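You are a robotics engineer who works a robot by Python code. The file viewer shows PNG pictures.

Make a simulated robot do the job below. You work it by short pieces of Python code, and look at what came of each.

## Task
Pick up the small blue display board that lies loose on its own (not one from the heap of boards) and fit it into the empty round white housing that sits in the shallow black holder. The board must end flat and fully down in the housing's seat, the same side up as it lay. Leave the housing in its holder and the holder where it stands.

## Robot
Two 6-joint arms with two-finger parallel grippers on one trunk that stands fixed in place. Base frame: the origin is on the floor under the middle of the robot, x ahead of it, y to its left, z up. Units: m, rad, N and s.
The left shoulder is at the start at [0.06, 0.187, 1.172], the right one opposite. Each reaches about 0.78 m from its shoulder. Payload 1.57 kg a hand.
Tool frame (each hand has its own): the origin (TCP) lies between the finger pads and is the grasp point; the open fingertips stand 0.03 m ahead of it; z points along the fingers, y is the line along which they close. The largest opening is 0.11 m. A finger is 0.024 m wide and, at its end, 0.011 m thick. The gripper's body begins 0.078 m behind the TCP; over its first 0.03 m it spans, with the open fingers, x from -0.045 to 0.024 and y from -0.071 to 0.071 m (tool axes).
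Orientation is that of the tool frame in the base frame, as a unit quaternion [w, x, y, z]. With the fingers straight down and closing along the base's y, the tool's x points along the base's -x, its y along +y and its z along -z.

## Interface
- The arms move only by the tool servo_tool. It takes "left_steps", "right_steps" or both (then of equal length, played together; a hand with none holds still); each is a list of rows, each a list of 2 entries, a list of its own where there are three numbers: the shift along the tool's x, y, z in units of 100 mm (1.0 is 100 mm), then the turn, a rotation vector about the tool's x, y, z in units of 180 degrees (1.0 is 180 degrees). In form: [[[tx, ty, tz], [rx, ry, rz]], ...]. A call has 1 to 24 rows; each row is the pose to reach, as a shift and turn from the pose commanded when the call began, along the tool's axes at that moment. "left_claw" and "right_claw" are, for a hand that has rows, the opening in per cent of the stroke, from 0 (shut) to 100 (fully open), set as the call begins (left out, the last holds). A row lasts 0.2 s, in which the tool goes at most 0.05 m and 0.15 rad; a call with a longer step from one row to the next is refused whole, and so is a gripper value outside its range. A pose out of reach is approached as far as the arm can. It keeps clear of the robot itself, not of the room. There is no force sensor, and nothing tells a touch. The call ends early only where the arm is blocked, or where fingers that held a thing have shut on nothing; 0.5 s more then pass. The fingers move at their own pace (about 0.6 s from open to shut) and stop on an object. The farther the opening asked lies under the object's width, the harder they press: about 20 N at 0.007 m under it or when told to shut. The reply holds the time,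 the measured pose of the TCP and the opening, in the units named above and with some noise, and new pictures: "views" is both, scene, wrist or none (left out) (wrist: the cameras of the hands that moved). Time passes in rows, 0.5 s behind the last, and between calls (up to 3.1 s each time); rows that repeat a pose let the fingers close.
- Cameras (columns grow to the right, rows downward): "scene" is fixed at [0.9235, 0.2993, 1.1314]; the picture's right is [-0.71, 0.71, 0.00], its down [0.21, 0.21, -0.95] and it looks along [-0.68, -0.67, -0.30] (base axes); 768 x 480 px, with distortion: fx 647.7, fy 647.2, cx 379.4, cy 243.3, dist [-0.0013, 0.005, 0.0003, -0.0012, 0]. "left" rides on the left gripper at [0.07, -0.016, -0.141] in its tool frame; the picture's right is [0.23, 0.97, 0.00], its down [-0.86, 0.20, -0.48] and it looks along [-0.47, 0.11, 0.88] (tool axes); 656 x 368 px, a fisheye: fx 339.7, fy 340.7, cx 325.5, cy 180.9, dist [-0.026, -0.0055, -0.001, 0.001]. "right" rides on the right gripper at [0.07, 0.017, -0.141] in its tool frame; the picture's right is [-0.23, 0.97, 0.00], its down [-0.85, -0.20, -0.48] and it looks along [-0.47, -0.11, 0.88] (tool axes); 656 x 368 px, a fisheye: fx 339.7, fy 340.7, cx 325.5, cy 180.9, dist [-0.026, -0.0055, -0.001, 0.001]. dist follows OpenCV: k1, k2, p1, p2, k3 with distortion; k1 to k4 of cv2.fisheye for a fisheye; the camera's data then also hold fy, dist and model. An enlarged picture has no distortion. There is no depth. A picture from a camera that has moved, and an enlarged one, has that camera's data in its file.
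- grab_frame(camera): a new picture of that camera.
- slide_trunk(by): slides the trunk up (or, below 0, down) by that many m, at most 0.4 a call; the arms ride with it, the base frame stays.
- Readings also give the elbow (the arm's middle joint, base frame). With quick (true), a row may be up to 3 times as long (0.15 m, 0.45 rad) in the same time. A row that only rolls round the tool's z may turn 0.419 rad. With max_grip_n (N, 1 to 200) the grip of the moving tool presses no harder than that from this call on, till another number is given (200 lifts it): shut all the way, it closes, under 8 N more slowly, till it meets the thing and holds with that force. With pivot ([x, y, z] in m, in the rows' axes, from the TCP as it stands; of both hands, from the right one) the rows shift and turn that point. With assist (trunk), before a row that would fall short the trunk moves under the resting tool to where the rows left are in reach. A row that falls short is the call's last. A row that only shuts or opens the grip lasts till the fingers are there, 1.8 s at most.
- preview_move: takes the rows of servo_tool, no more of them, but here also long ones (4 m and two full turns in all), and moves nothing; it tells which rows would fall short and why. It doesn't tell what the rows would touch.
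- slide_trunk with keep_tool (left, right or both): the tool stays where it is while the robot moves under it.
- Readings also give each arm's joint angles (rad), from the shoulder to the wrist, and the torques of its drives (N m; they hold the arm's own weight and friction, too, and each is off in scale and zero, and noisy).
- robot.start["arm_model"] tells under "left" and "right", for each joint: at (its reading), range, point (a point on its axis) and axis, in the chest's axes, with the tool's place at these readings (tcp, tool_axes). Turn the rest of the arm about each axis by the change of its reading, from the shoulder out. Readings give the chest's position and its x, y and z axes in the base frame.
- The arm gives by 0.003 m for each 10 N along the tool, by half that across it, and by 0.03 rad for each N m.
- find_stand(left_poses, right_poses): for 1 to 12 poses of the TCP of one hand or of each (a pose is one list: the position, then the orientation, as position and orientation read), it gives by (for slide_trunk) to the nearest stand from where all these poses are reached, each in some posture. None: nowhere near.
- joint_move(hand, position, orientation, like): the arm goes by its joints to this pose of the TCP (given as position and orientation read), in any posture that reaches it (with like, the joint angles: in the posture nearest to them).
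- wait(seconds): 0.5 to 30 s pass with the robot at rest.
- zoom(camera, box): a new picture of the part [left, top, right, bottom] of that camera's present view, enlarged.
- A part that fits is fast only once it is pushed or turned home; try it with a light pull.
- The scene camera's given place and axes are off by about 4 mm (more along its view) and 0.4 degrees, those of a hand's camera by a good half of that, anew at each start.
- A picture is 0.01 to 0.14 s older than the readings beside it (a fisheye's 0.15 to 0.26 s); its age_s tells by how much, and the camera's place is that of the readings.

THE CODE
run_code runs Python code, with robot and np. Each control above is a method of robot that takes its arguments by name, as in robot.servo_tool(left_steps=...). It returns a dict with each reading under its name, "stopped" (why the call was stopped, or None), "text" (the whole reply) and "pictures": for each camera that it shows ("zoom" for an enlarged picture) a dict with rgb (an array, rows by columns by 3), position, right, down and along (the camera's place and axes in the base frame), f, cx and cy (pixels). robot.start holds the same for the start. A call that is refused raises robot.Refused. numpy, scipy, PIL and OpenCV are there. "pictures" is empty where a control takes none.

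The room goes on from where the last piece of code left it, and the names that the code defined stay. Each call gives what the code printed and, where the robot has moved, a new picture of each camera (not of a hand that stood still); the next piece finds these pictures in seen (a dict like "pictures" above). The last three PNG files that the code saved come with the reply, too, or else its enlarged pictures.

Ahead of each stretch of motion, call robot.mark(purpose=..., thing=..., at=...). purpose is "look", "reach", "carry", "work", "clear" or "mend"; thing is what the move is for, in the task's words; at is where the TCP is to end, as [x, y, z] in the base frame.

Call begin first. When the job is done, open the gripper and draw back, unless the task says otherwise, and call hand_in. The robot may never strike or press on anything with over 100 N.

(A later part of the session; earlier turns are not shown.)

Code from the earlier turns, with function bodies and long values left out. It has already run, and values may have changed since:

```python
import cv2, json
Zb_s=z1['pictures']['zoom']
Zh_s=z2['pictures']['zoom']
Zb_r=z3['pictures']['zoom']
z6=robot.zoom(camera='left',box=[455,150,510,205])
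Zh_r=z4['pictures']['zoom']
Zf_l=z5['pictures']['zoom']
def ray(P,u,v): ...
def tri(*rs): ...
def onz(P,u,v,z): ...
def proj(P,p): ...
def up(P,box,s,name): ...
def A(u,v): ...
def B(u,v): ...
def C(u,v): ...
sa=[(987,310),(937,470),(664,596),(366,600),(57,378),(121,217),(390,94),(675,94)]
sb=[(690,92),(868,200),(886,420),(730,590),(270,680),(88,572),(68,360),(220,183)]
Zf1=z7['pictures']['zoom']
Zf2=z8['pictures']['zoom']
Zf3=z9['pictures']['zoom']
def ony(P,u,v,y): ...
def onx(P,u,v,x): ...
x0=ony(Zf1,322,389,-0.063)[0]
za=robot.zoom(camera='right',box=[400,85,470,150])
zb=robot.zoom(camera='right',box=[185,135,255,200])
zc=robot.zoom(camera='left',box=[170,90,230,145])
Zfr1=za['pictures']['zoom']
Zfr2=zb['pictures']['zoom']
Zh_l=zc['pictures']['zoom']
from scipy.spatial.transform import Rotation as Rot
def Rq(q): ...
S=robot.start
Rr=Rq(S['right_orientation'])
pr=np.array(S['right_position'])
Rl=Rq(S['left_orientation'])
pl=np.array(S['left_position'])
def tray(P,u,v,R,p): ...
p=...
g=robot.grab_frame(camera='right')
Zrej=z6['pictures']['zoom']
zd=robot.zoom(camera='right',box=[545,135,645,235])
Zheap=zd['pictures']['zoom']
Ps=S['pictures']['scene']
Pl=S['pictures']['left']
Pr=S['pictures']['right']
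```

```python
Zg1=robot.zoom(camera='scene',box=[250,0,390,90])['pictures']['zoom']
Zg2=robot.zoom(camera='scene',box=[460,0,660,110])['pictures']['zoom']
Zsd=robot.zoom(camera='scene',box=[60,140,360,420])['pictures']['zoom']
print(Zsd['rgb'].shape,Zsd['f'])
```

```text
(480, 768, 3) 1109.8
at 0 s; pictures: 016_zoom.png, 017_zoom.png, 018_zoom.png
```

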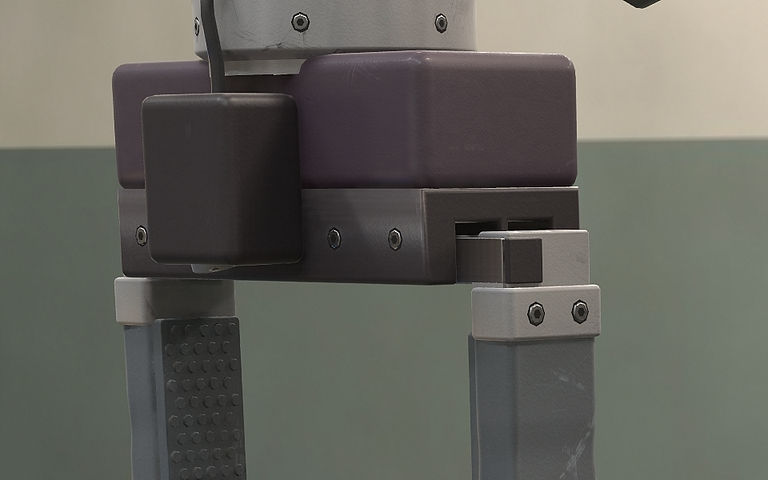

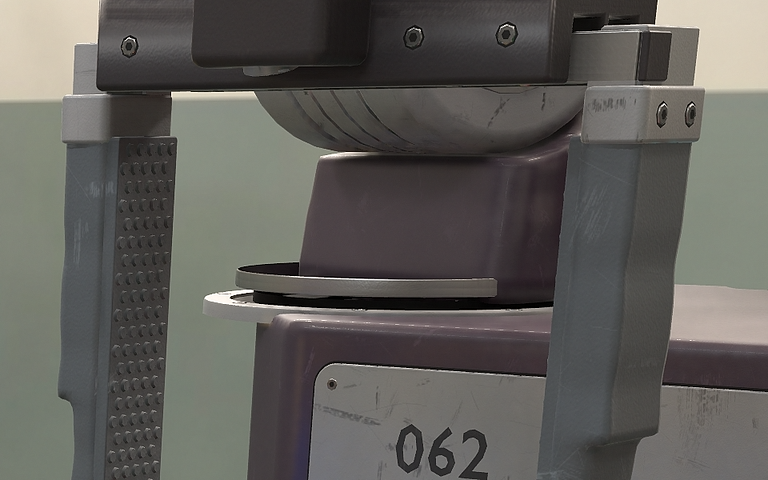

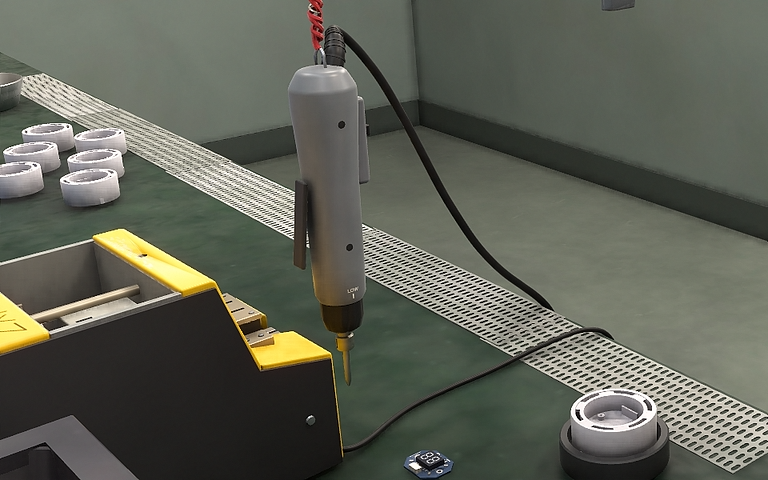

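```python
for x in (0.3922+0.021,):
    print([onx(Zg1,*uv,x) for uv in [(120,272),(428,283),(113,70),(420,55)]])
print([onx(Zg2,*uv,0.4064+0.02) for uv in [(98,88),(552,84)]])
c=np.array([0.6128,-0.3058])
def off(P,u,v,c):
    o,d=ray(P,u,v); t=((c-o[:2])@d[:2])/(d[:2]@d[:2]); p=o+t*d; return p, np.linalg.norm(p[:2]-c)
for uv in [(289,90),(357,88),(300,170),(359,170),(309,250),(365,250),(315,295),(366,292),(369,175),(349,385)]:
    print(uv,off(Zsd,*uv,c))
print('wrist r',off(Zg1,192,25,np.array([0.3922,-0.3469])),off(Zg1,475,25,np.array([0.3922,-0.3469])))
# cable: match scene points to left-camera curve
lc=[(8,222),(6,200),(12,178),(25,155),(42,130),(60,107),(76,83),(88,58),(98,38),(110,22)]
lc=np.array(lc,float); t=np.linspace(0,len(lc)-1,200); L=np.c_[np.interp(t,range(len(lc)),lc[:,0]),np.interp(t,range(len(lc)),lc[:,1])]
for uv in [(360,52),(390,95),(420,150),(450,205),(480,250),(520,283),(548,305)]:
    best=min((tri(ray(Zsd,*uv),ray(Pl,*q)) for q in L),key=lambda r:r[1][0]);print(uv,best)
```

```text
[array([ 0.4132, -0.4038,  1.1165]), array([ 0.4132, -0.2918,  1.1156]), array([ 0.4132, -0.4027,  1.1619]), array([ 0.4132, -0.2927,  1.1621])]
[array([ 0.4264, -0.0625,  1.1461]), array([0.4264, 0.0492, 1.145 ])]
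(289, 90) (array([ 0.6289, -0.3135,  0.9826]), np.float64(0.01785850369567858))
(357, 88) (array([ 0.5945, -0.2957,  0.9811]), np.float64(0.020880253413288044))
(300, 170) (array([ 0.6276, -0.313 ,  0.9329]), np.float64(0.016440397689971006))
(359, 170) (array([ 0.5972, -0.2972,  0.9297]), np.float64(0.017824528063981753))
(309, 250) (array([ 0.6273, -0.3128,  0.881 ]), np.float64(0.016123765700240454))
(365, 250) (array([ 0.5977, -0.2976,  0.8771]), np.float64(0.017150891160748232))
(315, 295) (array([ 0.6266, -0.3125,  0.8507]), np.float64(0.01538350906279342))
(366, 292) (array([ 0.5992, -0.2984,  0.8486]), np.float64(0.01547269385449176))
(369, 175) (array([ 0.5923, -0.2944,  0.926 ]), np.float64(0.02348221198053804))
(349, 385) (array([ 0.6131, -0.306 ,  0.785 ]), np.float64(0.0003304474173115974))
wrist r (array([ 0.4174, -0.3661,  1.1704]), np.float64(0.0317189056013563)) (array([ 0.3682, -0.3256,  1.1707]), np.float64(0.032133613559108806))
(360, 52) (array([ 0.5592, -0.3515,  0.9903]), [8.448549712486904e-05, 8.448549712494039e-05])
(390, 95) (array([ 0.5367, -0.3567,  0.9569]), [6.67389517633216e-05, 6.673895176301345e-05])
(420, 150) (array([ 0.5164, -0.3562,  0.9136]), [0.0003550591203083244, 0.0003550591203082959])
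(450, 205) (array([ 0.4963, -0.354 ,  0.8686]), [8.364045782874486e-05, 8.364045782863506e-05])
(480, 250) (array([ 0.4728, -0.3529,  0.8271]), [0.0003477084910422317, 0.0003477084910422117])
(520, 283) (array([ 0.4381, -0.3523,  0.7904]), [0.0003415102083954035, 0.00034151020839553916])
(548, 305) (array([ 0.4091, -0.3542,  0.7614]), [0.0002873056466897776, 0.0002873056466900031])
at 0 s; pictures: none, as the robot has not moved
```

```python
from scipy.optimize import least_squares
def nrm(P,u,v):
    o,d=ray(P,u,v); M=np.c_[P['right'],P['down'],P['along']]; q=np.linalg.solve(M,d); return q[:2]/q[2]
def camR(P):
    M=np.c_[P['right'],P['down'],P['along']];U,_,Vt=np.linalg.svd(M);return U@Vt
OBS=[] # (cam, shot, P, name, xy, sigma_rad)
def add(cam,shot,P,name,uv,spx=1.0): OBS.append((cam,shot,(np.array(P['position']),camR(P)),name,nrm(P,*uv),spx/P['f']))
FIX={}
for i,(a,b) in enumerate(zip(sa,sb)):
    add('s',None,Zb_s,'b%d'%i,A(*a));add('r','r0',Zb_r,'b%d'%i,B(*b))
for i,(a,b) in enumerate(zip([(815,253),(530,385),(285,213),(567,86)],[(675,255),(692,485),(328,552),(303,322)])):
    add('s',None,Zb_s,'d%d'%i,A(*a));add('r','r0',Zb_r,'d%d'%i,B(*b))
add('s',None,Zh_s,'rib+',C(732,294));add('r','r0',Zh_r,'rib+',(345,326),1.5)
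def fin(name,R,p,x,y,z=0.03): FIX[name]=(p+R@np.array([x,y,z]),0.0007)
fin('L1',Rl,pl,-0.0118,-0.055);fin('L2',Rl,pl,0.0118,-0.055);fin('L3',Rl,pl,-0.0118,0.055)
fin('R1',Rr,pr,-0.0118,-0.055);fin('R2',Rr,pr,0.0118,-0.055);fin('R3',Rr,pr,-0.0118,0.055);fin('R4',Rr,pr,0.0118,0.055)
add('s',None,Zf1,'L1',(322,390),2);add('s',None,Zf1,'L2',(428,371),2);add('s',None,Zf2,'L3',(283,391),2)
add('s',None,Zf3,'R1',(183,354),2);add('s',None,Zf3,'R2',(257,345),2);add('s',None,Zf3,'R3',(481,405),2)
add('r','r0',Zfr1,'R4',(202,272),4);add('r','r0',Zfr1,'R3',(221,566),6);add('r','r0',Zfr2,'R2',(368,216),4);add('r','r0',Zfr2,'R1',(479,478),6)
add('l','l0',Zh_l,'L2',(602,264),4);add('l','l0',Zh_l,'L1',(584,548),6)
add('s',None,Ps,'sdc',(187,325),2);add('l','l0',Pl,'sdc',(100,184),2)
add('l','l0',Zf_l,'fin',(320,343),3);add('r','r0',Zheap,'fin',(311,230),3)
def BA(verbose=True):
    names=sorted({o[3] for o in OBS}); shots=sorted({o[1] for o in OBS if o[1]})
    X0=[]
    for n in names:
        if n in FIX: X0.append(FIX[n][0]);continue
        rs=[]
        for o in OBS:
            if o[3]==n:
                d=o[2][1]@np.r_[o[4],1];rs.append((o[2][0],d/np.linalg.norm(d)))
        X0.append(tri(*rs)[0])
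    keys=['s','r','l']+shots; nk=len(keys)
    sig={'s':[.004,.004,.006,.007,.007,.007],'r':[.0022]*3+[.004]*3,'l':[.0022]*3+[.004]*3}
    for s in shots: sig[s]=[.0005]*3+[.0012]*3
    def res(x):
        D={k:x[6*i:6*i+6] for i,k in enumerate(keys)};X=dict(zip(names,x[6*nk:].reshape(-1,3)));r=[]
        for cam,shot,(p,R),n,xy,s in OBS:
            d=D[cam]+(D[shot] if shot else 0)
            q=cv2.Rodrigues(d[3:])[0].T@(R.T@(X[n]-p)-d[:3]); r+=list((q[:2]/q[2]-xy)/s)
        for k in keys: r+=list(D[k]/sig[k])
        for n in names:
            if n in FIX: r+=list((X[n]-FIX[n][0])/FIX[n][1])
        return np.array(r)
    sol=least_squares(res,np.r_[np.zeros(6*nk),np.ravel(X0)],x_scale=1e-3)
    x=sol.x;D={k:x[6*i:6*i+6] for i,k in enumerate(keys)};X=dict(zip(names,x[6*nk:].reshape(-1,3)))
    sd=np.sqrt(np.diag(np.linalg.inv(sol.jac.T@sol.jac)))[6*nk:].reshape(-1,3)
    if verbose:
        print('cost',2*sol.cost,'dof',len(sol.fun)-len(x))
        for k in keys: print(k,D[k])
        for n,s in zip(names,sd): print(n,X[n],s)
        for i,o in enumerate(OBS):
            if np.abs(sol.fun[2*i:2*i+2]).max()>2.5: print('big',o[0],o[1],o[3],sol.fun[2*i:2*i+2])
    return D,X
D,X=BA()
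def Rtool(tilt,yaw=0,roll=0):
    R0=np.diag([-1.,1,-1]); return Rot.from_euler('z',yaw,degrees=True).as_matrix()@Rot.from_euler('x',roll,degrees=True).as_matrix()@Rot.from_euler('y',-tilt,degrees=True).as_matrix()@R0
def quat(R): q=Rot.from_matrix(R).as_quat();return [float(q[3]),float(q[0]),float(q[1]),float(q[2])]
bc=np.mean([X['b%d'%i] for i in range(8)],0);print(bc)
for t in (0,3,5,7,10,14):
    R=Rtool(t);p=bc+np.array([0.004,0.008,0.0015])-0.03*R[:,2]
    print(t,R[:,2],robot.find_stand(right_poses=[list(map(float,p))+quat(R)])['text'])
```

```text
cost 15.576452993017371 dof 39
s [-0.0013  0.0022  0.0044 -0.0075 -0.0016  0.0044]
r [-0.0004 -0.0006  0.0003 -0.0001  0.0032  0.0011]
l [-0.0003  0.0006 -0.0005  0.0017  0.001   0.0004]
l0 [-0.      0.     -0.      0.0002  0.0001  0.    ]
r0 [-0.     -0.      0.     -0.      0.0003  0.0001]
L1 [ 0.4181 -0.0633  1.0291] [0.0005 0.0004 0.0004]
L2 [ 0.3952 -0.0634  1.0291] [0.0005 0.0004 0.0004]
L3 [0.418  0.0474 1.029 ] [0.0007 0.0006 0.0005]
R1 [ 0.404  -0.402   0.9986] [0.0005 0.0005 0.0005]
R2 [ 0.3807 -0.4022  0.9985] [0.0005 0.0005 0.0005]
R3 [ 0.4034 -0.2916  0.9985] [0.0005 0.0005 0.0005]
R4 [ 0.3804 -0.2912  0.9988] [0.0005 0.0005 0.0007]
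b0 [ 0.5964 -0.2207  0.7512] [0.0011 0.0009 0.0011]
b1 [ 0.6029 -0.214   0.7512] [0.0011 0.0009 0.0011]
b2 [ 0.6134 -0.214   0.7514] [0.0011 0.0009 0.0011]
b3 [ 0.6202 -0.2206  0.7513] [0.0011 0.001  0.0011]
b4 [ 0.6202 -0.239   0.7513] [0.0011 0.001  0.0011]
b5 [ 0.6134 -0.2458  0.7513] [0.0011 0.0009 0.0011]
b6 [ 0.6031 -0.2457  0.7515] [0.0011 0.0009 0.0011]
b7 [ 0.5962 -0.2391  0.7513] [0.0011 0.0009 0.0011]
d0 [ 0.6014 -0.2227  0.7548] [0.0011 0.0009 0.0011]
d1 [ 0.6124 -0.2227  0.7548] [0.0011 0.0009 0.0011]
d2 [ 0.6123 -0.2371  0.7548] [0.0011 0.0009 0.0011]
d3 [ 0.6014 -0.2372  0.7547] [0.0011 0.0009 0.0011]
fin [0.5963 0.0918 0.7779] [0.0027 0.0026 0.0038]
rib+ [ 0.5085 -0.1483  0.7779] [0.001  0.0008 0.0009]
sdc [ 0.6153 -0.3077  0.8278] [0.0021 0.0031 0.0027]
[ 0.6082 -0.2299  0.7513]
0 [ 0.  0. -1.] by: None
3 [ 0.0523  0.     -0.9986] by: None
5 [ 0.0872  0.     -0.9962] by: None
7 [ 0.1219  0.     -0.9925] by: None
10 [ 0.1736  0.     -0.9848] by: -0.1
14 [ 0.2419  0.     -0.9703] by: -0.1
at 0 s; pictures: scene
```

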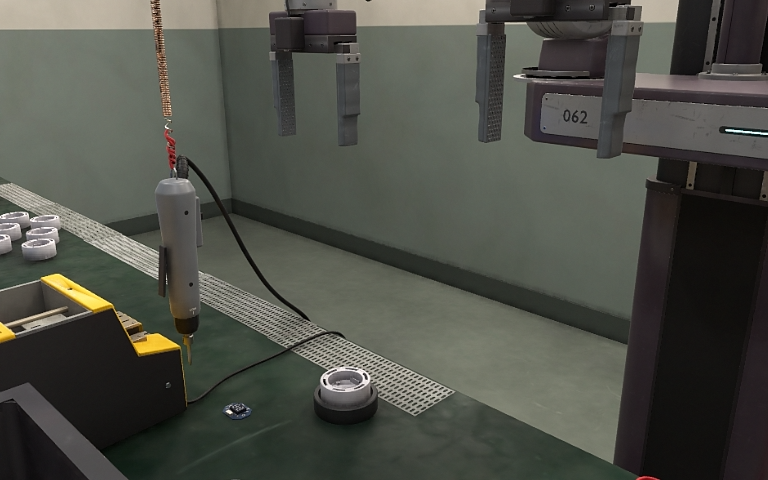

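```python
from scipy.spatial.transform import Slerp
CAMp=np.array([0.07,0.017,-0.141]);CAMR=Rr.T@camR(Pr)
def fakecam(p,R):
    M=R@CAMR;P=dict(Pr);P.update(position=p+R@CAMp,right=M[:,0],down=M[:,1],along=M[:,2]);return P
hc=np.array([0.521,-0.156,0.783])
for p,t in [((0.56,-0.212,0.86),3),((0.565,-0.21,0.85),4),((0.57,-0.215,0.84),5)]:
    p=np.array(p);R=Rtool(t);P=fakecam(p,R)
    print(P['position'],'housing',proj(P,hc),proj(P,hc+[-0.027,0,0]),'board',proj(P,bc+[0,-0.016,0]),proj(P,bc+[0,0.016,0]),'tips',[proj(P,p+R@np.array([x,y,0.03])).round() for x in (0.012,-0.012) for y in (-0.028,0.028)])
for t in (8,9,10):
    R=Rtool(t);p=bc+np.array([0.005,0.006,0.0025])-0.03*R[:,2]
    print(t,robot.find_stand(right_poses=[list(map(float,p))+quat(R),[0.565,-0.21,0.85]+quat(Rtool(4)),[0.52,-0.156,0.82]+quat(R)])['text'])
```

```text
[ 0.4827 -0.195   0.9971] housing [395.9277  40.5399] [387.9078  -0.1227] board [297.1702 163.0141] [335.0553 154.856 ] tips [array([270., 138.]), array([371., 115.]), array([282., 176.]), array([379., 155.])]
[ 0.4853 -0.193   0.9858] housing [394.6273  33.882 ] [386.0894  -9.0122] board [291.7583 161.8947] [331.1157 153.3575] tips [array([270., 138.]), array([371., 115.]), array([282., 176.]), array([379., 155.])]
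[ 0.488  -0.198   0.9744] housing [405.1541  25.2008] [396.4484 -20.0551] board [294.808  159.2414] [336.0698 150.2922] tips [array([270., 138.]), array([371., 115.]), array([282., 176.]), array([379., 155.])]
8 by: None
9 by: None
10 by: -0.1
at 0 s; pictures: scene
```

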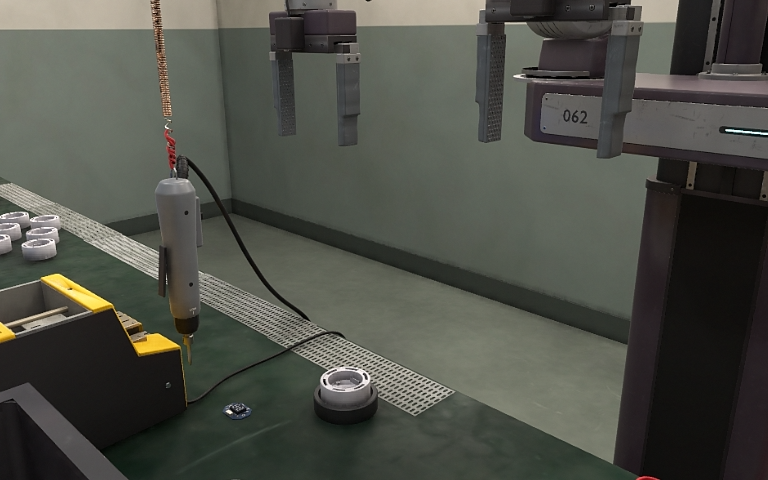

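```python
LOG=[]
def rows_to(poses,p0,R0):
    return [[list(map(float,R0.T@(p-p0)/0.1)),list(map(float,Rot.from_matrix(R0.T@R).as_rotvec()/np.pi))] for p,R in poses]
def path(ctrl,R1,n,ease=True):
    # Bezier from the commanded pose through control points
    pts=[pc]+[np.array(c,float) for c in ctrl];out=[]
    sl=Slerp([0,1],Rot.from_matrix([Rc,R1]))
    for i in range(1,n+1):
        t=i/n
        if ease: t=0.35*t+0.65*(3*t*t-2*t**3)
        t=min(t,1.0);q=pts
        while len(q)>1: q=[a+(b-a)*t for a,b in zip(q[:-1],q[1:])]
        out.append((q[0],sl(t).as_matrix()))
    return out
def show(r):
    p=np.array(r['right_position']);R=Rq(r['right_orientation'])
    print('t',r['time'],'stopped',r['stopped'],'pos',p,'err mm',(p-pc)*1000,'rot err deg',np.degrees(Rot.from_matrix(R@Rc.T).as_rotvec()),'open',r['right_opening'])
    print('q',r['right_joint angles'],'tau',r['right_joint torques'],'chest',r['chest position'])
def go(poses,**kw):
    global pc,Rc
    r=robot.servo_tool(right_steps=rows_to(poses,pc,Rc),**kw)
    pc,Rc=poses[-1][0].copy(),poses[-1][1].copy();LOG.append((pc,Rc,r));show(r);return r
robot.mark(purpose='reach',thing='small blue display board',at=[0.607,-0.226,0.784])
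r=robot.slide_trunk(by=-0.12)
print(r['text'])
pc=np.array(r['right_position']);Rc=Rtool(0)
W=path([(0.42,-0.26,0.905),(0.49,-0.215,0.89),(0.548,-0.212,0.855)],Rtool(4),9)
print(robot.preview_move(right_steps=rows_to(W,pc,Rc))['text'])
r=go(W,right_claw=42)
```

```text
time: 2.0
left_position: [0.4066, -0.006, 0.9405]
left_orientation: [-0.001, -0.001, 1.0, 0.002]
left_opening: 0.1099
left_joint angles: [-0.51, 0.494, 0.0, 1.627, 0.0, 1.021, 0.51]
left_joint torques: [0.68, -8.43, -0.33, -3.73, 0.05, 0.06, 0.0]
left_elbow: [0.2047, 0.1077, 1.2834]
right_position: [0.394, -0.3474, 0.909]
right_orientation: [-0.001, -0.001, 1.0, 0.001]
right_opening: 0.1099
right_joint angles: [0.447, 0.461, 0.0, 1.826, 0.0, 0.857, -0.447]
right_joint torques: [-0.62, -9.82, 0.05, -2.92, -0.07, 0.03, 0.01]
right_elbow: [0.1997, -0.2536, 1.2926]
trunk travel left (down, up): [-0.58, 0.41]
chest position: [0.0013, -0.0007, 1.0501]
chest axes: [[1.0, 0.0, -0.001], [0.0, 1.0, 0.0009], [0.001, -0.0009, 1.0]]
every row is in reach
t 4.8 stopped None pos [ 0.5485 -0.2112  0.8557] err mm [0.5 0.8 0.7] rot err deg [ 0.2331  0.2161 -0.1066] open 0.046
q [0.051, 0.88, 0.0, 1.265, 0.007, 0.929, -0.052] tau [-0.66, -14.13, -0.05, -2.99, -0.04, 0.06, 0.02] chest [0.0021, -0.0009, 1.051]
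at 5 s; pictures: scene, right, left
```

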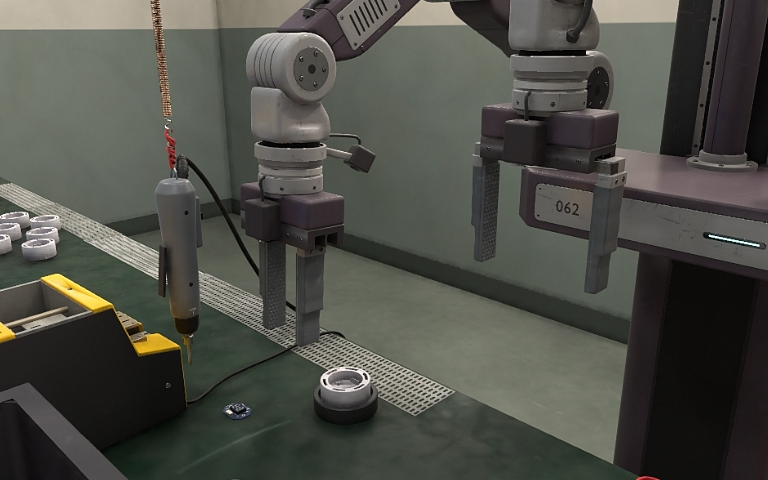

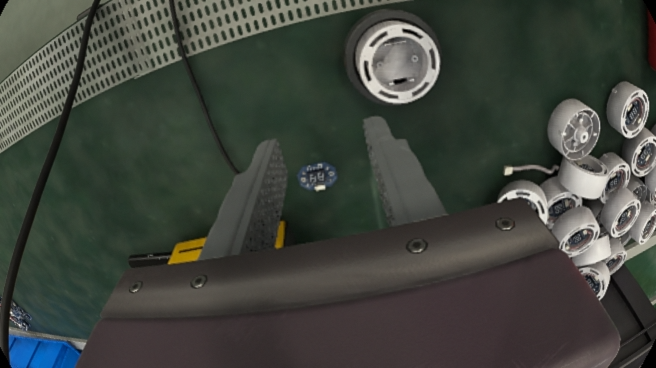

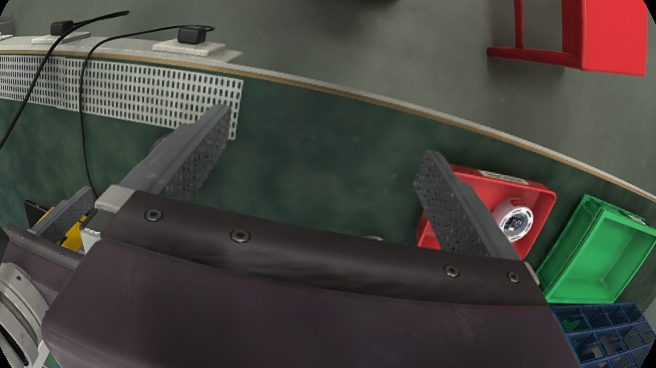

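```python
def Z(cam,box): return robot.zoom(camera=cam,box=[int(b) for b in box])['pictures']['zoom']
r1=r
H1=Z('right',[368,35,428,95]); B1=Z('right',[290,150,346,206]); F1=Z('scene',[250,290,340,360])
H1w=Z('right',[345,10,450,115])
for P in (H1,B1,F1,H1w): print(P['position'],P['f'],P['cx'],P['cy'])
up(H1,(0,0,656,656),2,'a.png');up(B1,(128,128,528,528),3,'b.png');up(F1,(0,0,768,480),2,'c.png')
```

```text
[ 0.4685 -0.1942  0.9921] 2447.2 -240.7 1228.7
[ 0.4685 -0.1942  0.9921] 2447.2 382.5 348.6
[0.9235 0.2993 1.1314] 4433.8 961.3 -319.5
[ 0.4685 -0.1942  0.9921] 1680.0 -80.9 985.3
at 5 s; pictures: a.png, b.png, c.png
```

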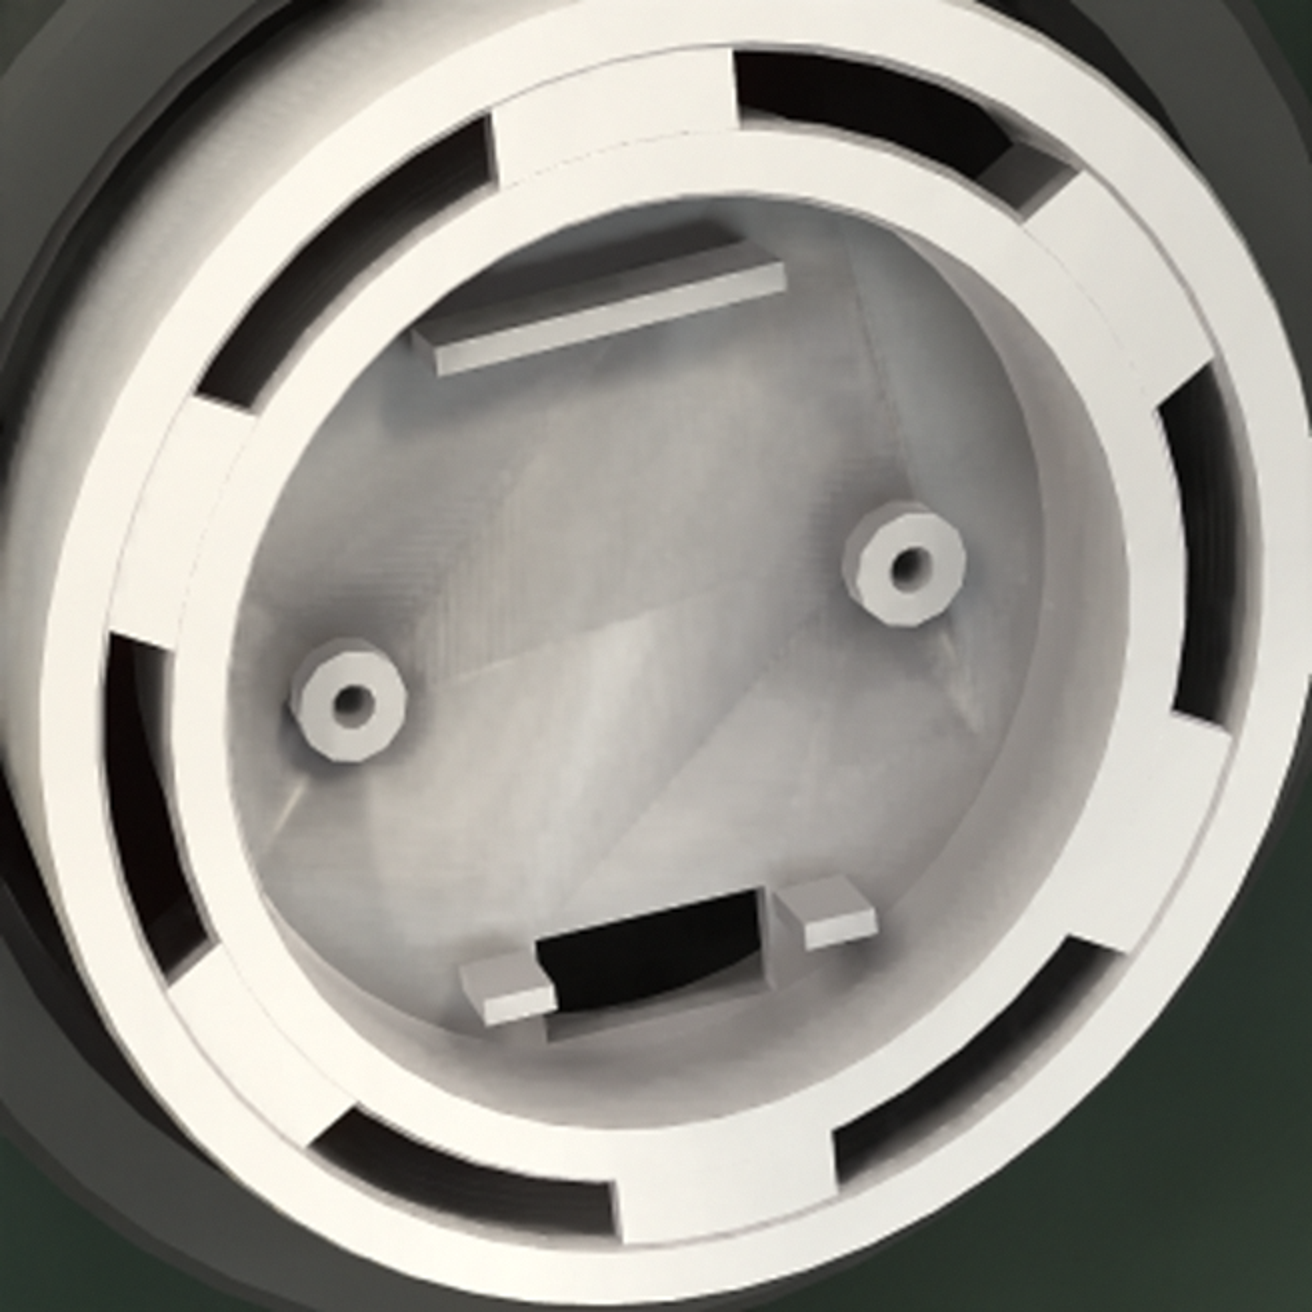

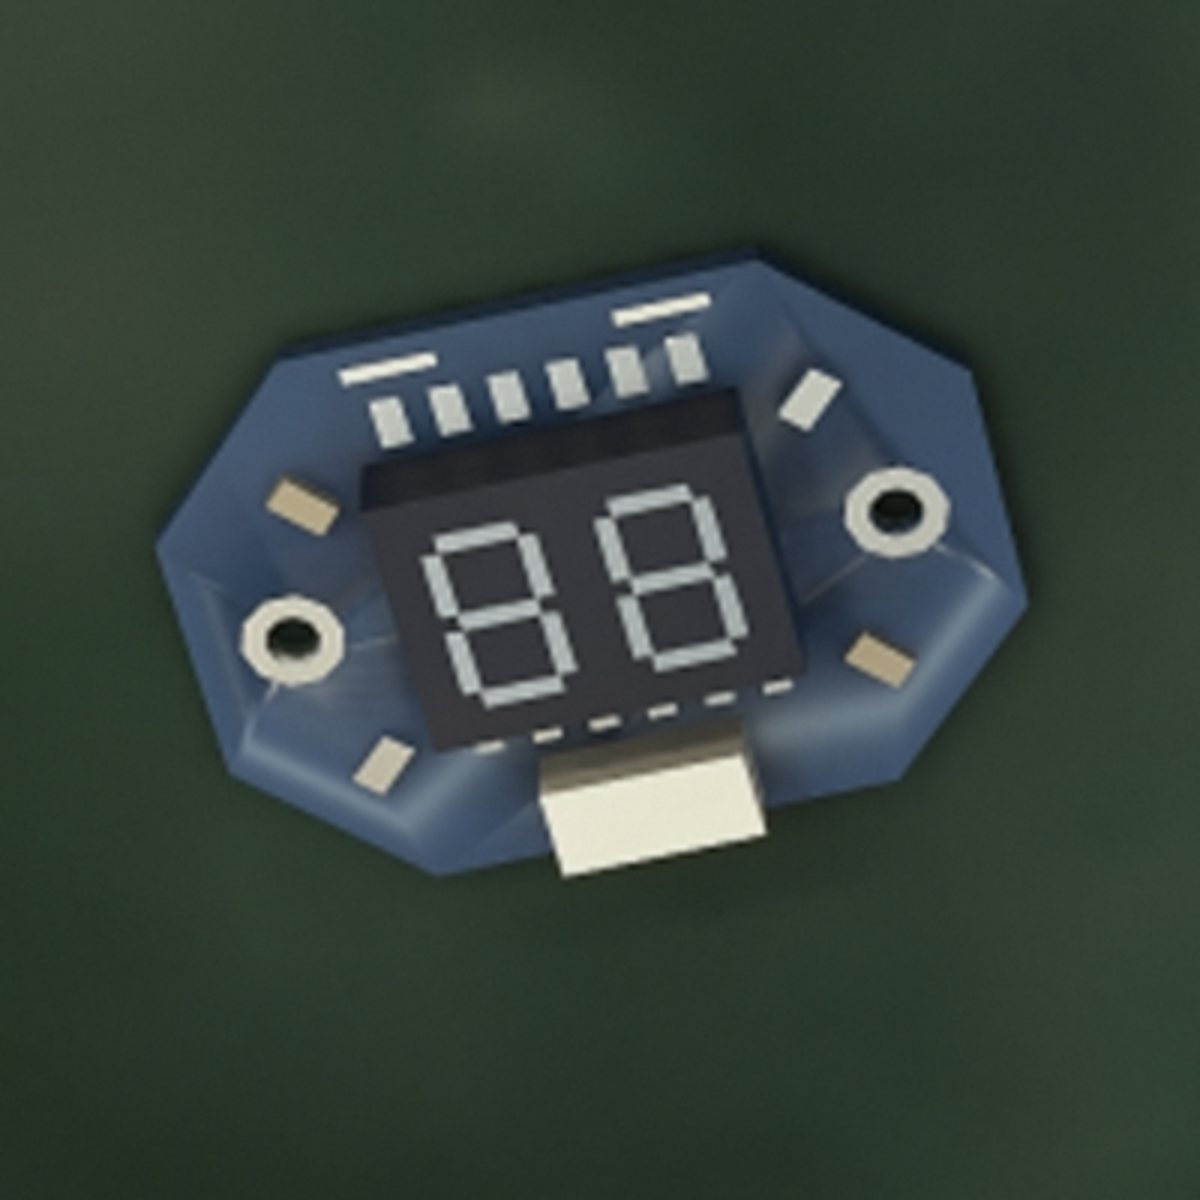

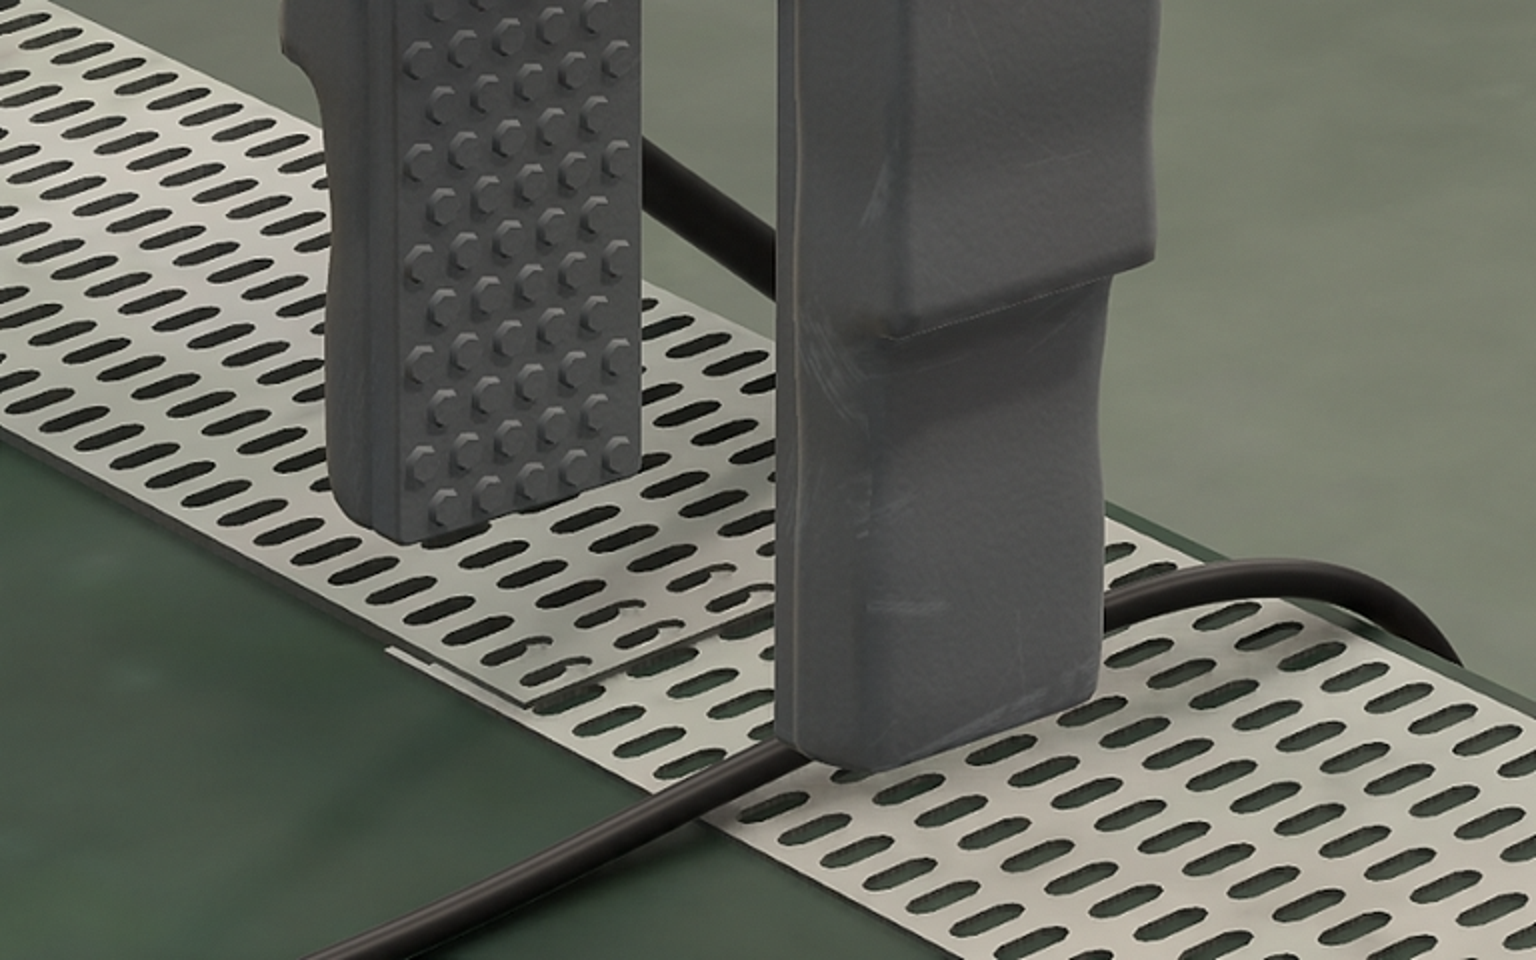

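```python
def U(s,x0=0,y0=0): return lambda u,v:(x0+(u+0.5)/s-0.5,y0+(v+0.5)/s-0.5)
h=U(2);b=U(3,128,128)
slots={'A1o':((197,397),(479,56)),'A1i':((253,415),(484,79)),'A2o':((492,112),(718,88)),'A2i':((499,186),(682,103)),
'B1o':((733,49),(820,147)),'B1i':((738,127),(789,159)),'B2i':((1025,222),(835,261)),'B2o':((1081,171),(884,265)),
'C1o':((1212,360),(831,345)),'C1i':((1157,408),(787,340)),'C2i':((1172,711),(637,420)),'C2o':((1230,735),(642,439)),
'D1i':((1070,935),(478,441)),'D1o':((1127,954),(482,462)),'D2i':((833,1130),(272,415)),'D2o':((836,1193),(243,431)),
'E1i':((614,1181),(167,355)),'E1o':((622,1242),(133,371)),'E2i':((358,1103),(128,251)),'E2o':((308,1146),(83,246)),
'F1i':((217,944),(185,172)),'F1o':((170,988),(135,168)),'F2i':((174,651),(331,99)),'F2o':((110,632),(324,76))}
for n,(a_,b_) in slots.items():
    add('r','r1',H1,'h'+n,h(*a_));add('s',None,Zh_s,'h'+n,C(*b_))
add('r','r1',H1,'post-',h(353,706),.6);add('s',None,Zh_s,'post-',C(350,307),.6)
add('r','r1',H1,'post+',h(910,569),.6);add('r','r0',Zh_r,'post+',(365,385))
add('r','r1',H1,'rib+',h(784,276));add('r','r1',H1,'rib-',h(438,362));add('s',None,Zh_s,'rib-',C(572,212))
for i,uv in enumerate([(757,260),(971,371),(1028,602),(901,778),(438,877),(231,773),(156,546),(279,360)]): add('r','r1',B1,'b%d'%i,b(*uv))
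for i,uv in enumerate([(743,432),(805,672),(434,752),(360,512)]): add('r','r1',B1,'d%d'%i,b(*uv))
for i,(uv,s_) in enumerate(zip([(742,754),(766,833),(563,877),(540,797)],[(388,405),(293,454),(153,357),(250,309)])):
    add('r','r1',B1,'c%d'%i,b(*uv));add('s',None,Zb_s,'c%d'%i,A(*s_))
add('r','r1',B1,'o+',b(897,512),.6);add('s',None,Zb_s,'o+',A(727,481),.6);add('r','r0',Zb_r,'o+',B(776,332),.6)
add('r','r1',B1,'o-',b(293,640),.6);add('r','r0',Zb_r,'o-',B(179,449),.6)
add('r','r1',B1,'m+',b(661,310),.6);add('s',None,Zb_s,'m+',A(888,274),.6)
add('r','r1',B1,'m-',b(388,369),.6);add('s',None,Zb_s,'m-',A(709,151),.6)
p1=np.array(r1['right_position']);R1=Rq(r1['right_orientation'])
fin('W1',R1,p1,-0.0118,-0.023);fin('W2',R1,p1,0.0118,-0.023);fin('W3',R1,p1,-0.0118,0.023)
add('s',None,F1,'W1',h(400,546),2);add('s',None,F1,'W2',h(641,474),2);add('s',None,F1,'W3',h(774,738),2)
D,X=BA()
def corr(P,cam,shot=None):
    d=D[cam]+(D[shot] if shot in D else 0);R=camR(P);Q=dict(P);M=R@cv2.Rodrigues(d[3:])[0]
    Q.update(position=np.array(P['position'])+R@d[:3],right=M[:,0],down=M[:,1],along=M[:,2]);return Q
H1c=corr(H1,'r','r1');zr=(X['rib+'][2]+X['rib-'][2])/2;zrim=np.mean([X['h'+n][2] for n in slots])
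print('rim z',zrim,'centre',np.mean([X['h'+n] for n in slots],0))
for uv in [(440,376),(784,290),(436,347),(783,262),(483,1000),(553,985),(487,1025),(805,924),(875,908),(807,949)]: print(uv,onz(H1c,*h(*uv),zr))
bore=np.array([onz(H1c,*h(*uv),zrim) for uv in [(226,720),(730,193),(1130,600),(630,1129),(330,415),(1030,330),(1000,940),(340,1000)]])
hc=np.mean([X['h'+n] for n in slots],0);print(np.linalg.norm((bore-hc)[:,:2],axis=1))
```

```text
cost 57.655389260928025 dof 108
s [-0.0026  0.0005  0.0017 -0.0104 -0.0007  0.0072]
r [-0.0009 -0.0014  0.0008 -0.0031  0.0035  0.0039]
l [-0.      0.0003 -0.0009 -0.0008  0.0002  0.0014]
l0 [-0.      0.     -0.     -0.0001  0.      0.0001]
r0 [ 0.0001  0.0003 -0.0002 -0.0004  0.0006  0.0006]
r1 [-0.0002 -0.0004  0.0003  0.0001 -0.0003 -0.0003]
L1 [ 0.4182 -0.0633  1.0291] [0.0005 0.0004 0.0004]
L2 [ 0.3953 -0.0633  1.029 ] [0.0005 0.0004 0.0004]
L3 [0.4179 0.0476 1.0289] [0.0007 0.0005 0.0005]
R1 [ 0.4042 -0.4022  0.9985] [0.0005 0.0005 0.0005]
R2 [ 0.3807 -0.4023  0.9983] [0.0004 0.0005 0.0005]
R3 [ 0.4037 -0.2918  0.9984] [0.0004 0.0004 0.0004]
R4 [ 0.3806 -0.2913  0.9989] [0.0004 0.0004 0.0007]
W1 [ 0.562  -0.2342  0.8268] [0.0005 0.0006 0.0005]
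W2 [ 0.5386 -0.2341  0.8251] [0.0005 0.0006 0.0005]
W3 [ 0.5617 -0.1877  0.8266] [0.0005 0.0006 0.0005]
b0 [ 0.5984 -0.2208  0.7512] [0.0006 0.0006 0.0006]
b1 [ 0.605  -0.2142  0.7512] [0.0006 0.0006 0.0006]
b2 [ 0.6154 -0.2142  0.7514] [0.0006 0.0006 0.0006]
b3 [ 0.6222 -0.2208  0.7513] [0.0006 0.0006 0.0006]
b4 [ 0.6222 -0.2394  0.7513] [0.0006 0.0006 0.0006]
b5 [ 0.6154 -0.246   0.7514] [0.0006 0.0006 0.0006]
b6 [ 0.6049 -0.246   0.7514] [0.0006 0.0006 0.0006]
b7 [ 0.5982 -0.2393  0.7513] [0.0006 0.0006 0.0006]
c0 [ 0.6177 -0.2261  0.7541] [0.0006 0.0006 0.0006]
c1 [ 0.6215 -0.2261  0.7541] [0.0006 0.0006 0.0006]
c2 [ 0.6215 -0.2342  0.7541] [0.0006 0.0006 0.0006]
c3 [ 0.6178 -0.2342  0.7542] [0.0006 0.0006 0.0006]
d0 [ 0.6034 -0.2227  0.7548] [0.0006 0.0006 0.0006]
d1 [ 0.6143 -0.2229  0.7548] [0.0006 0.0006 0.0006]
d2 [ 0.6143 -0.2374  0.7548] [0.0006 0.0006 0.0006]
d3 [ 0.6033 -0.2374  0.7547] [0.0006 0.0006 0.0006]
fin [0.5979 0.0919 0.7782] [0.0023 0.0026 0.0032]
hA1i [ 0.5096 -0.1702  0.783 ] [0.0005 0.0005 0.0005]
hA1o [ 0.5084 -0.1722  0.7833] [0.0005 0.0005 0.0005]
hA2i [ 0.5036 -0.1595  0.7831] [0.0005 0.0005 0.0005]
hA2o [ 0.5009 -0.1595  0.7831] [0.0005 0.0005 0.0005]
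hB1i [ 0.5037 -0.1502  0.7831] [0.0005 0.0005 0.0005]
hB1o [ 0.501  -0.1501  0.7828] [0.0005 0.0005 0.0005]
hB2i [ 0.5098 -0.1396  0.783 ] [0.0005 0.0005 0.0005]
hB2o [ 0.5084 -0.1373  0.7831] [0.0005 0.0005 0.0005]
hC1i [ 0.5179 -0.135   0.7831] [0.0005 0.0005 0.0005]
hC1o [ 0.5166 -0.1328  0.7832] [0.0005 0.0005 0.0005]
hC2i [ 0.5299 -0.135   0.783 ] [0.0005 0.0005 0.0005]
hC2o [ 0.5314 -0.1328  0.7833] [0.0005 0.0005 0.0005]
hD1i [ 0.5381 -0.1397  0.7832] [0.0005 0.0005 0.0005]
hD1o [ 0.5394 -0.1375  0.7833] [0.0005 0.0005 0.0005]
hD2i [ 0.5441 -0.1503  0.7831] [0.0005 0.0005 0.0005]
hD2o [ 0.5468 -0.1503  0.7832] [0.0005 0.0005 0.0005]
hE1i [ 0.544  -0.1597  0.7831] [0.0005 0.0005 0.0005]
hE1o [ 0.5468 -0.1597  0.7832] [0.0005 0.0005 0.0005]
hE2i [ 0.538  -0.17    0.7832] [0.0005 0.0005 0.0005]
hE2o [ 0.5394 -0.1724  0.7831] [0.0005 0.0005 0.0005]
hF1i [ 0.5298 -0.1748  0.7832] [0.0005 0.0005 0.0005]
hF1o [ 0.5313 -0.1771  0.7831] [0.0005 0.0005 0.0005]
hF2i [ 0.5178 -0.1747  0.7832] [0.0005 0.0005 0.0005]
hF2o [ 0.5164 -0.1771  0.7833] [0.0005 0.0005 0.0005]
m+ [ 0.5995 -0.2248  0.7513] [0.0006 0.0006 0.0006]
m- [ 0.5995 -0.2354  0.7514] [0.0006 0.0006 0.0006]
o+ [ 0.6103 -0.2182  0.7514] [0.0006 0.0006 0.0006]
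o- [ 0.6101 -0.242   0.7515] [0.0006 0.0006 0.0006]
post+ [ 0.524  -0.143   0.7742] [0.0006 0.0005 0.001 ]
post- [ 0.5238 -0.1668  0.7748] [0.0005 0.0005 0.0005]
rib+ [ 0.5105 -0.1479  0.7778] [0.0005 0.0005 0.0005]
rib- [ 0.5105 -0.1619  0.7777] [0.0005 0.0005 0.0005]
sdc [ 0.6165 -0.3088  0.8275] [0.002  0.003  0.0026]
rim z 0.7831322577786656 centre [ 0.5239 -0.1549  0.7831]
(440, 376) [ 0.511  -0.1619  0.7777]
(784, 290) [ 0.5111 -0.1479  0.7777]
(436, 347) [ 0.5099 -0.1619  0.7777]
(783, 262) [ 0.51   -0.1478  0.7777]
(483, 1000) [ 0.5367 -0.1634  0.7777]
(553, 985) [ 0.5367 -0.1604  0.7777]
(487, 1025) [ 0.5378 -0.1634  0.7777]
(805, 924) [ 0.5367 -0.1495  0.7777]
(875, 908) [ 0.5368 -0.1464  0.7777]
(807, 949) [ 0.5378 -0.1495  0.7777]
[0.0184 0.0184 0.0185 0.0185 0.0183 0.0182 0.0184 0.018 ]
at 5 s; pictures: none, as the robot has not moved
```

```python
bc=np.mean([X['b%d'%i] for i in range(8)],0);print(bc)
EDGE=np.array([0.012,0,0.03])
for t in (5,6,7,8,9,10,11,12):
    R=Rtool(t,-0.3);p=np.array([0.6028,-0.228,0.752])-R@EDGE
    print(t,p,robot.preview_move(right_steps=rows_to([(p+[0,0,0.015],R),(p,R)],pc,Rc))['text'])
up(Pl,(0,150,150,300),7,'a.png')
L1=Z('left',[0,160,120,280]);up(L1,(0,0,656,656),1,'b.png')
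SD=Z('scene',[130,160,230,370]);up(SD,(234,0,534,480),2,'c.png')
```

```text
[ 0.6102 -0.2301  0.7513]
5 [ 0.6121 -0.228   0.7829] every row is in reach
6 [ 0.6116 -0.228   0.7831] every row is in reach
7 [ 0.6111 -0.228   0.7832] every row is in reach
8 [ 0.6105 -0.228   0.7834] every row is in reach
9 [ 0.61   -0.228   0.7835] every row is in reach
10 [ 0.6094 -0.228   0.7836] every row is in reach
11 [ 0.6089 -0.228   0.7837] every row is in reach
12 [ 0.6083 -0.228   0.7838] every row is in reach
at 5 s; pictures: scene, a.png, b.png, c.png
```

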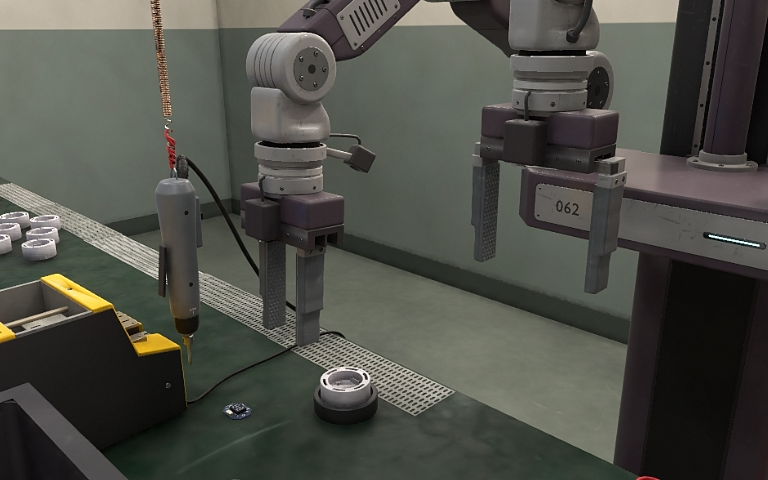

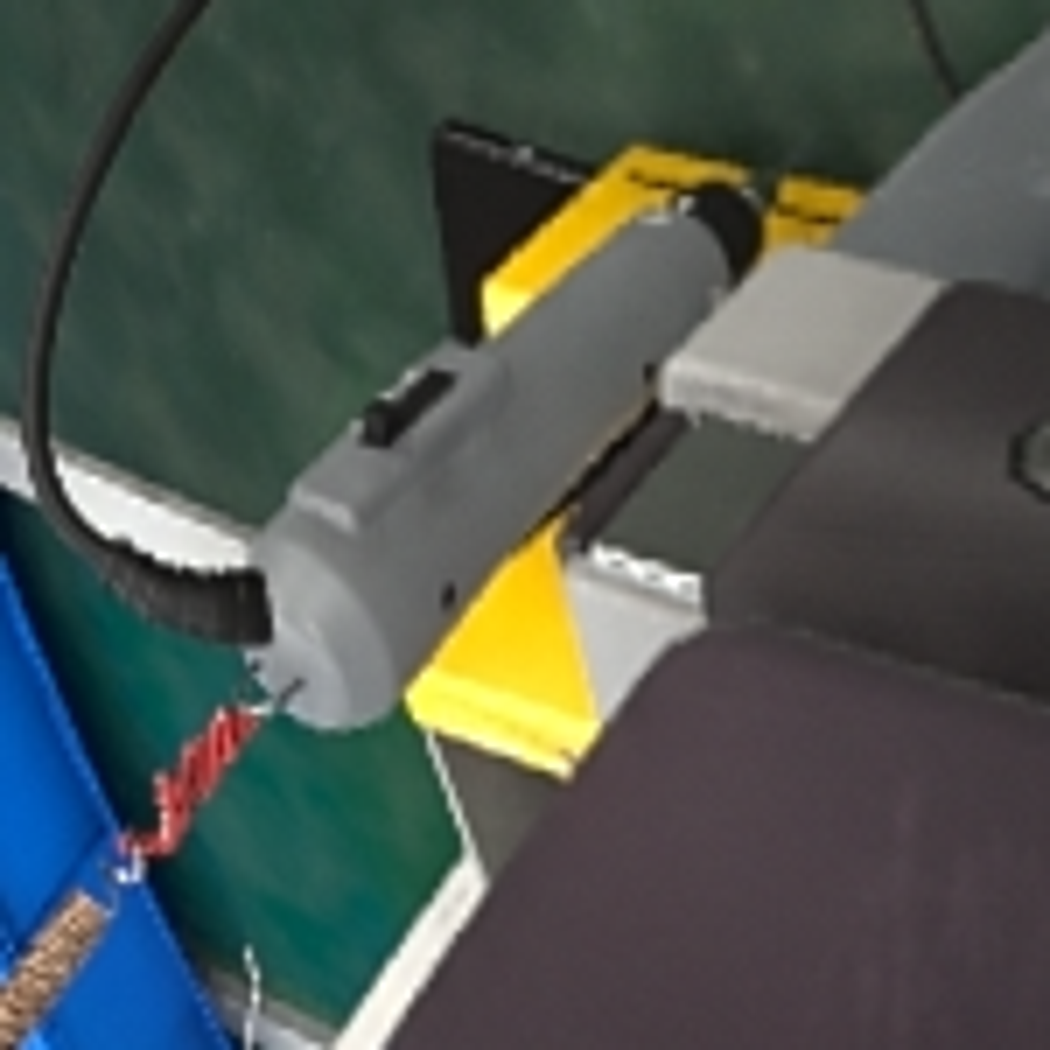

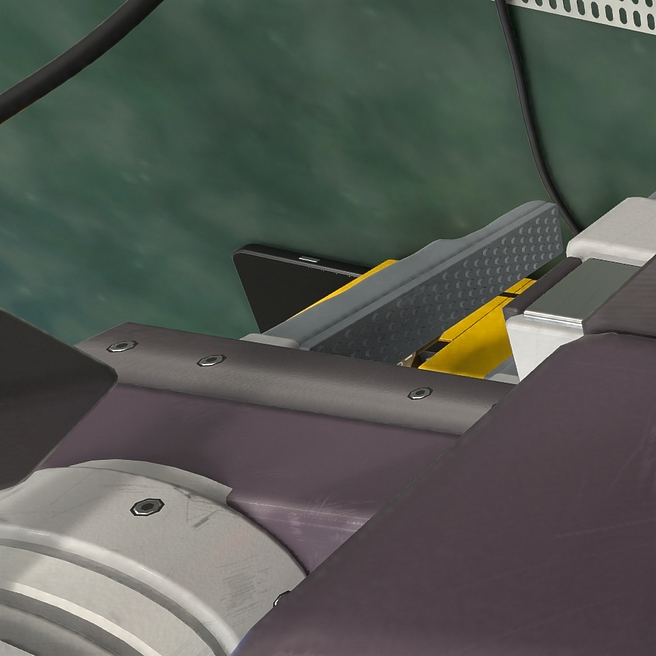

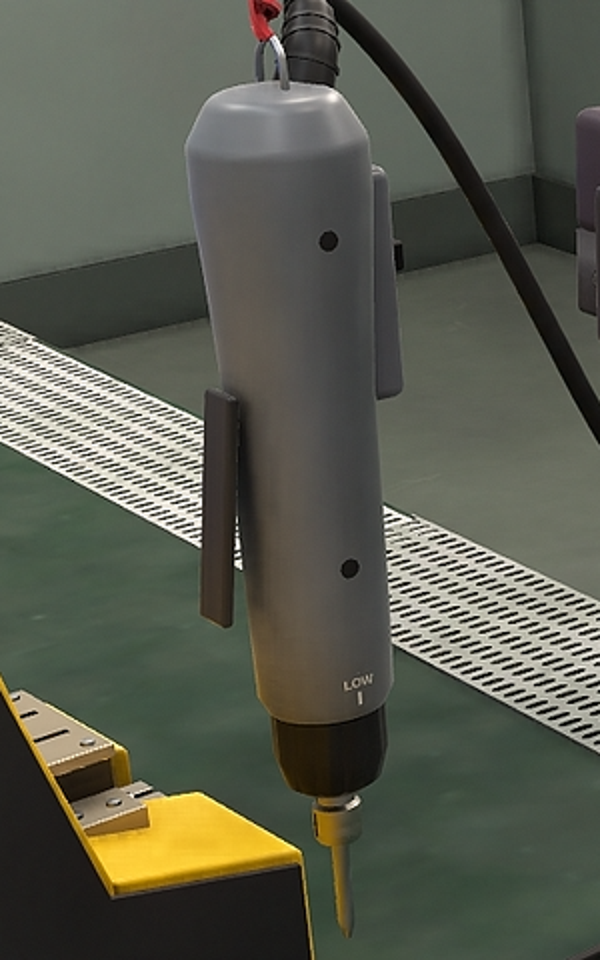

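```python
SDc=corr(SD,'s');Plc=corr(Pl,'l','l0');u1=U(2,234,0);u2=U(7,0,150)
for a_,b_ in [((329,241),(448,596)),((349,568),(650,374)),((285,88),(300,682))]:
    print(tri(ray(SDc,*u1(*a_)),ray(Plc,*u2(*b_))))
for t in (2,3,4,5,6,7,8):
    R=Rtool(t,-0.3);p=np.array([0.6020,-0.229,0.752])-R@EDGE
    w=p-0.243*R[:,2]
    print(t,p,np.linalg.norm(w-[0.0603,-0.187,1.051]),robot.preview_move(right_steps=rows_to([(p+[0,0,0.015],R),(p,R)],pc,Rc))['text'][:200])
```

```text
(array([ 0.6126, -0.2898,  0.9561]), [0.00069374234628944, 0.0006937423462893711])
(array([ 0.6153, -0.2911,  0.8786]), [0.00063898351956163, 0.0006389835195616242])
(array([ 0.6119, -0.3039,  0.9885]), [0.0006996787228284279, 0.000699678722828649])
2 [ 0.6129 -0.2291  0.7824] 0.5463914967181581 every row is in reach
3 [ 0.6124 -0.2291  0.7826] 0.5416398740803978 every row is in reach
4 [ 0.6119 -0.2291  0.7828] 0.536893261649241 every row is in reach
5 [ 0.6113 -0.229   0.7829] 0.532153258685761 every row is in reach
6 [ 0.6108 -0.229   0.7831] 0.5274215066851808 every row is in reach
7 [ 0.6103 -0.229   0.7832] 0.5226996906080736 every row is in reach
8 [ 0.6097 -0.229   0.7834] 0.5179895401200562 every row is in reach
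at 5 s; pictures: scene
```

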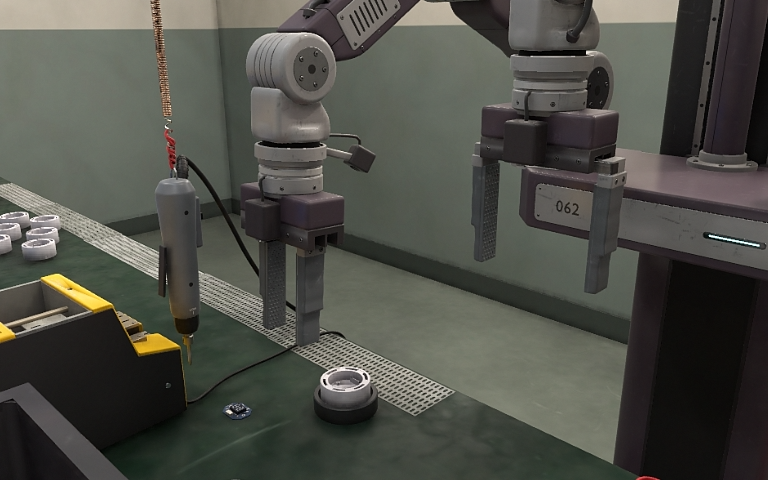

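```python
RG=Rtool(9,-0.3)
pg=np.array([0.6024,-0.2275,0.7518])-RG@EDGE
ph=pg+[0,0,0.007]
robot.mark(purpose='reach',thing='small blue display board',at=list(map(float,pg)))
r2=go(path([(0.595,-0.22,0.835),ph+[0,0,0.02],ph],RG,7),right_claw=27)
B2=Z('right',[285,105,355,175]); S2=Z('scene',[195,370,290,430])
up(B2,(0,0,656,656),2,'a.png');up(S2,(0,0,768,480),2,'b.png')
```

```text
t 6.6 stopped None pos [ 0.6074 -0.2268  0.7906] err mm [-2.1591  0.7375  0.2921] rot err deg [0.133  0.2813 0.0805] open 0.0301
q [0.079, 1.182, 0.0, 0.916, 0.019, 0.89, -0.086] tau [0.28, -16.0, -0.26, -2.65, 0.13, -0.29, -0.09] chest [0.0023, -0.001, 1.051]
at 7 s; pictures: scene, right, a.png, b.png
```

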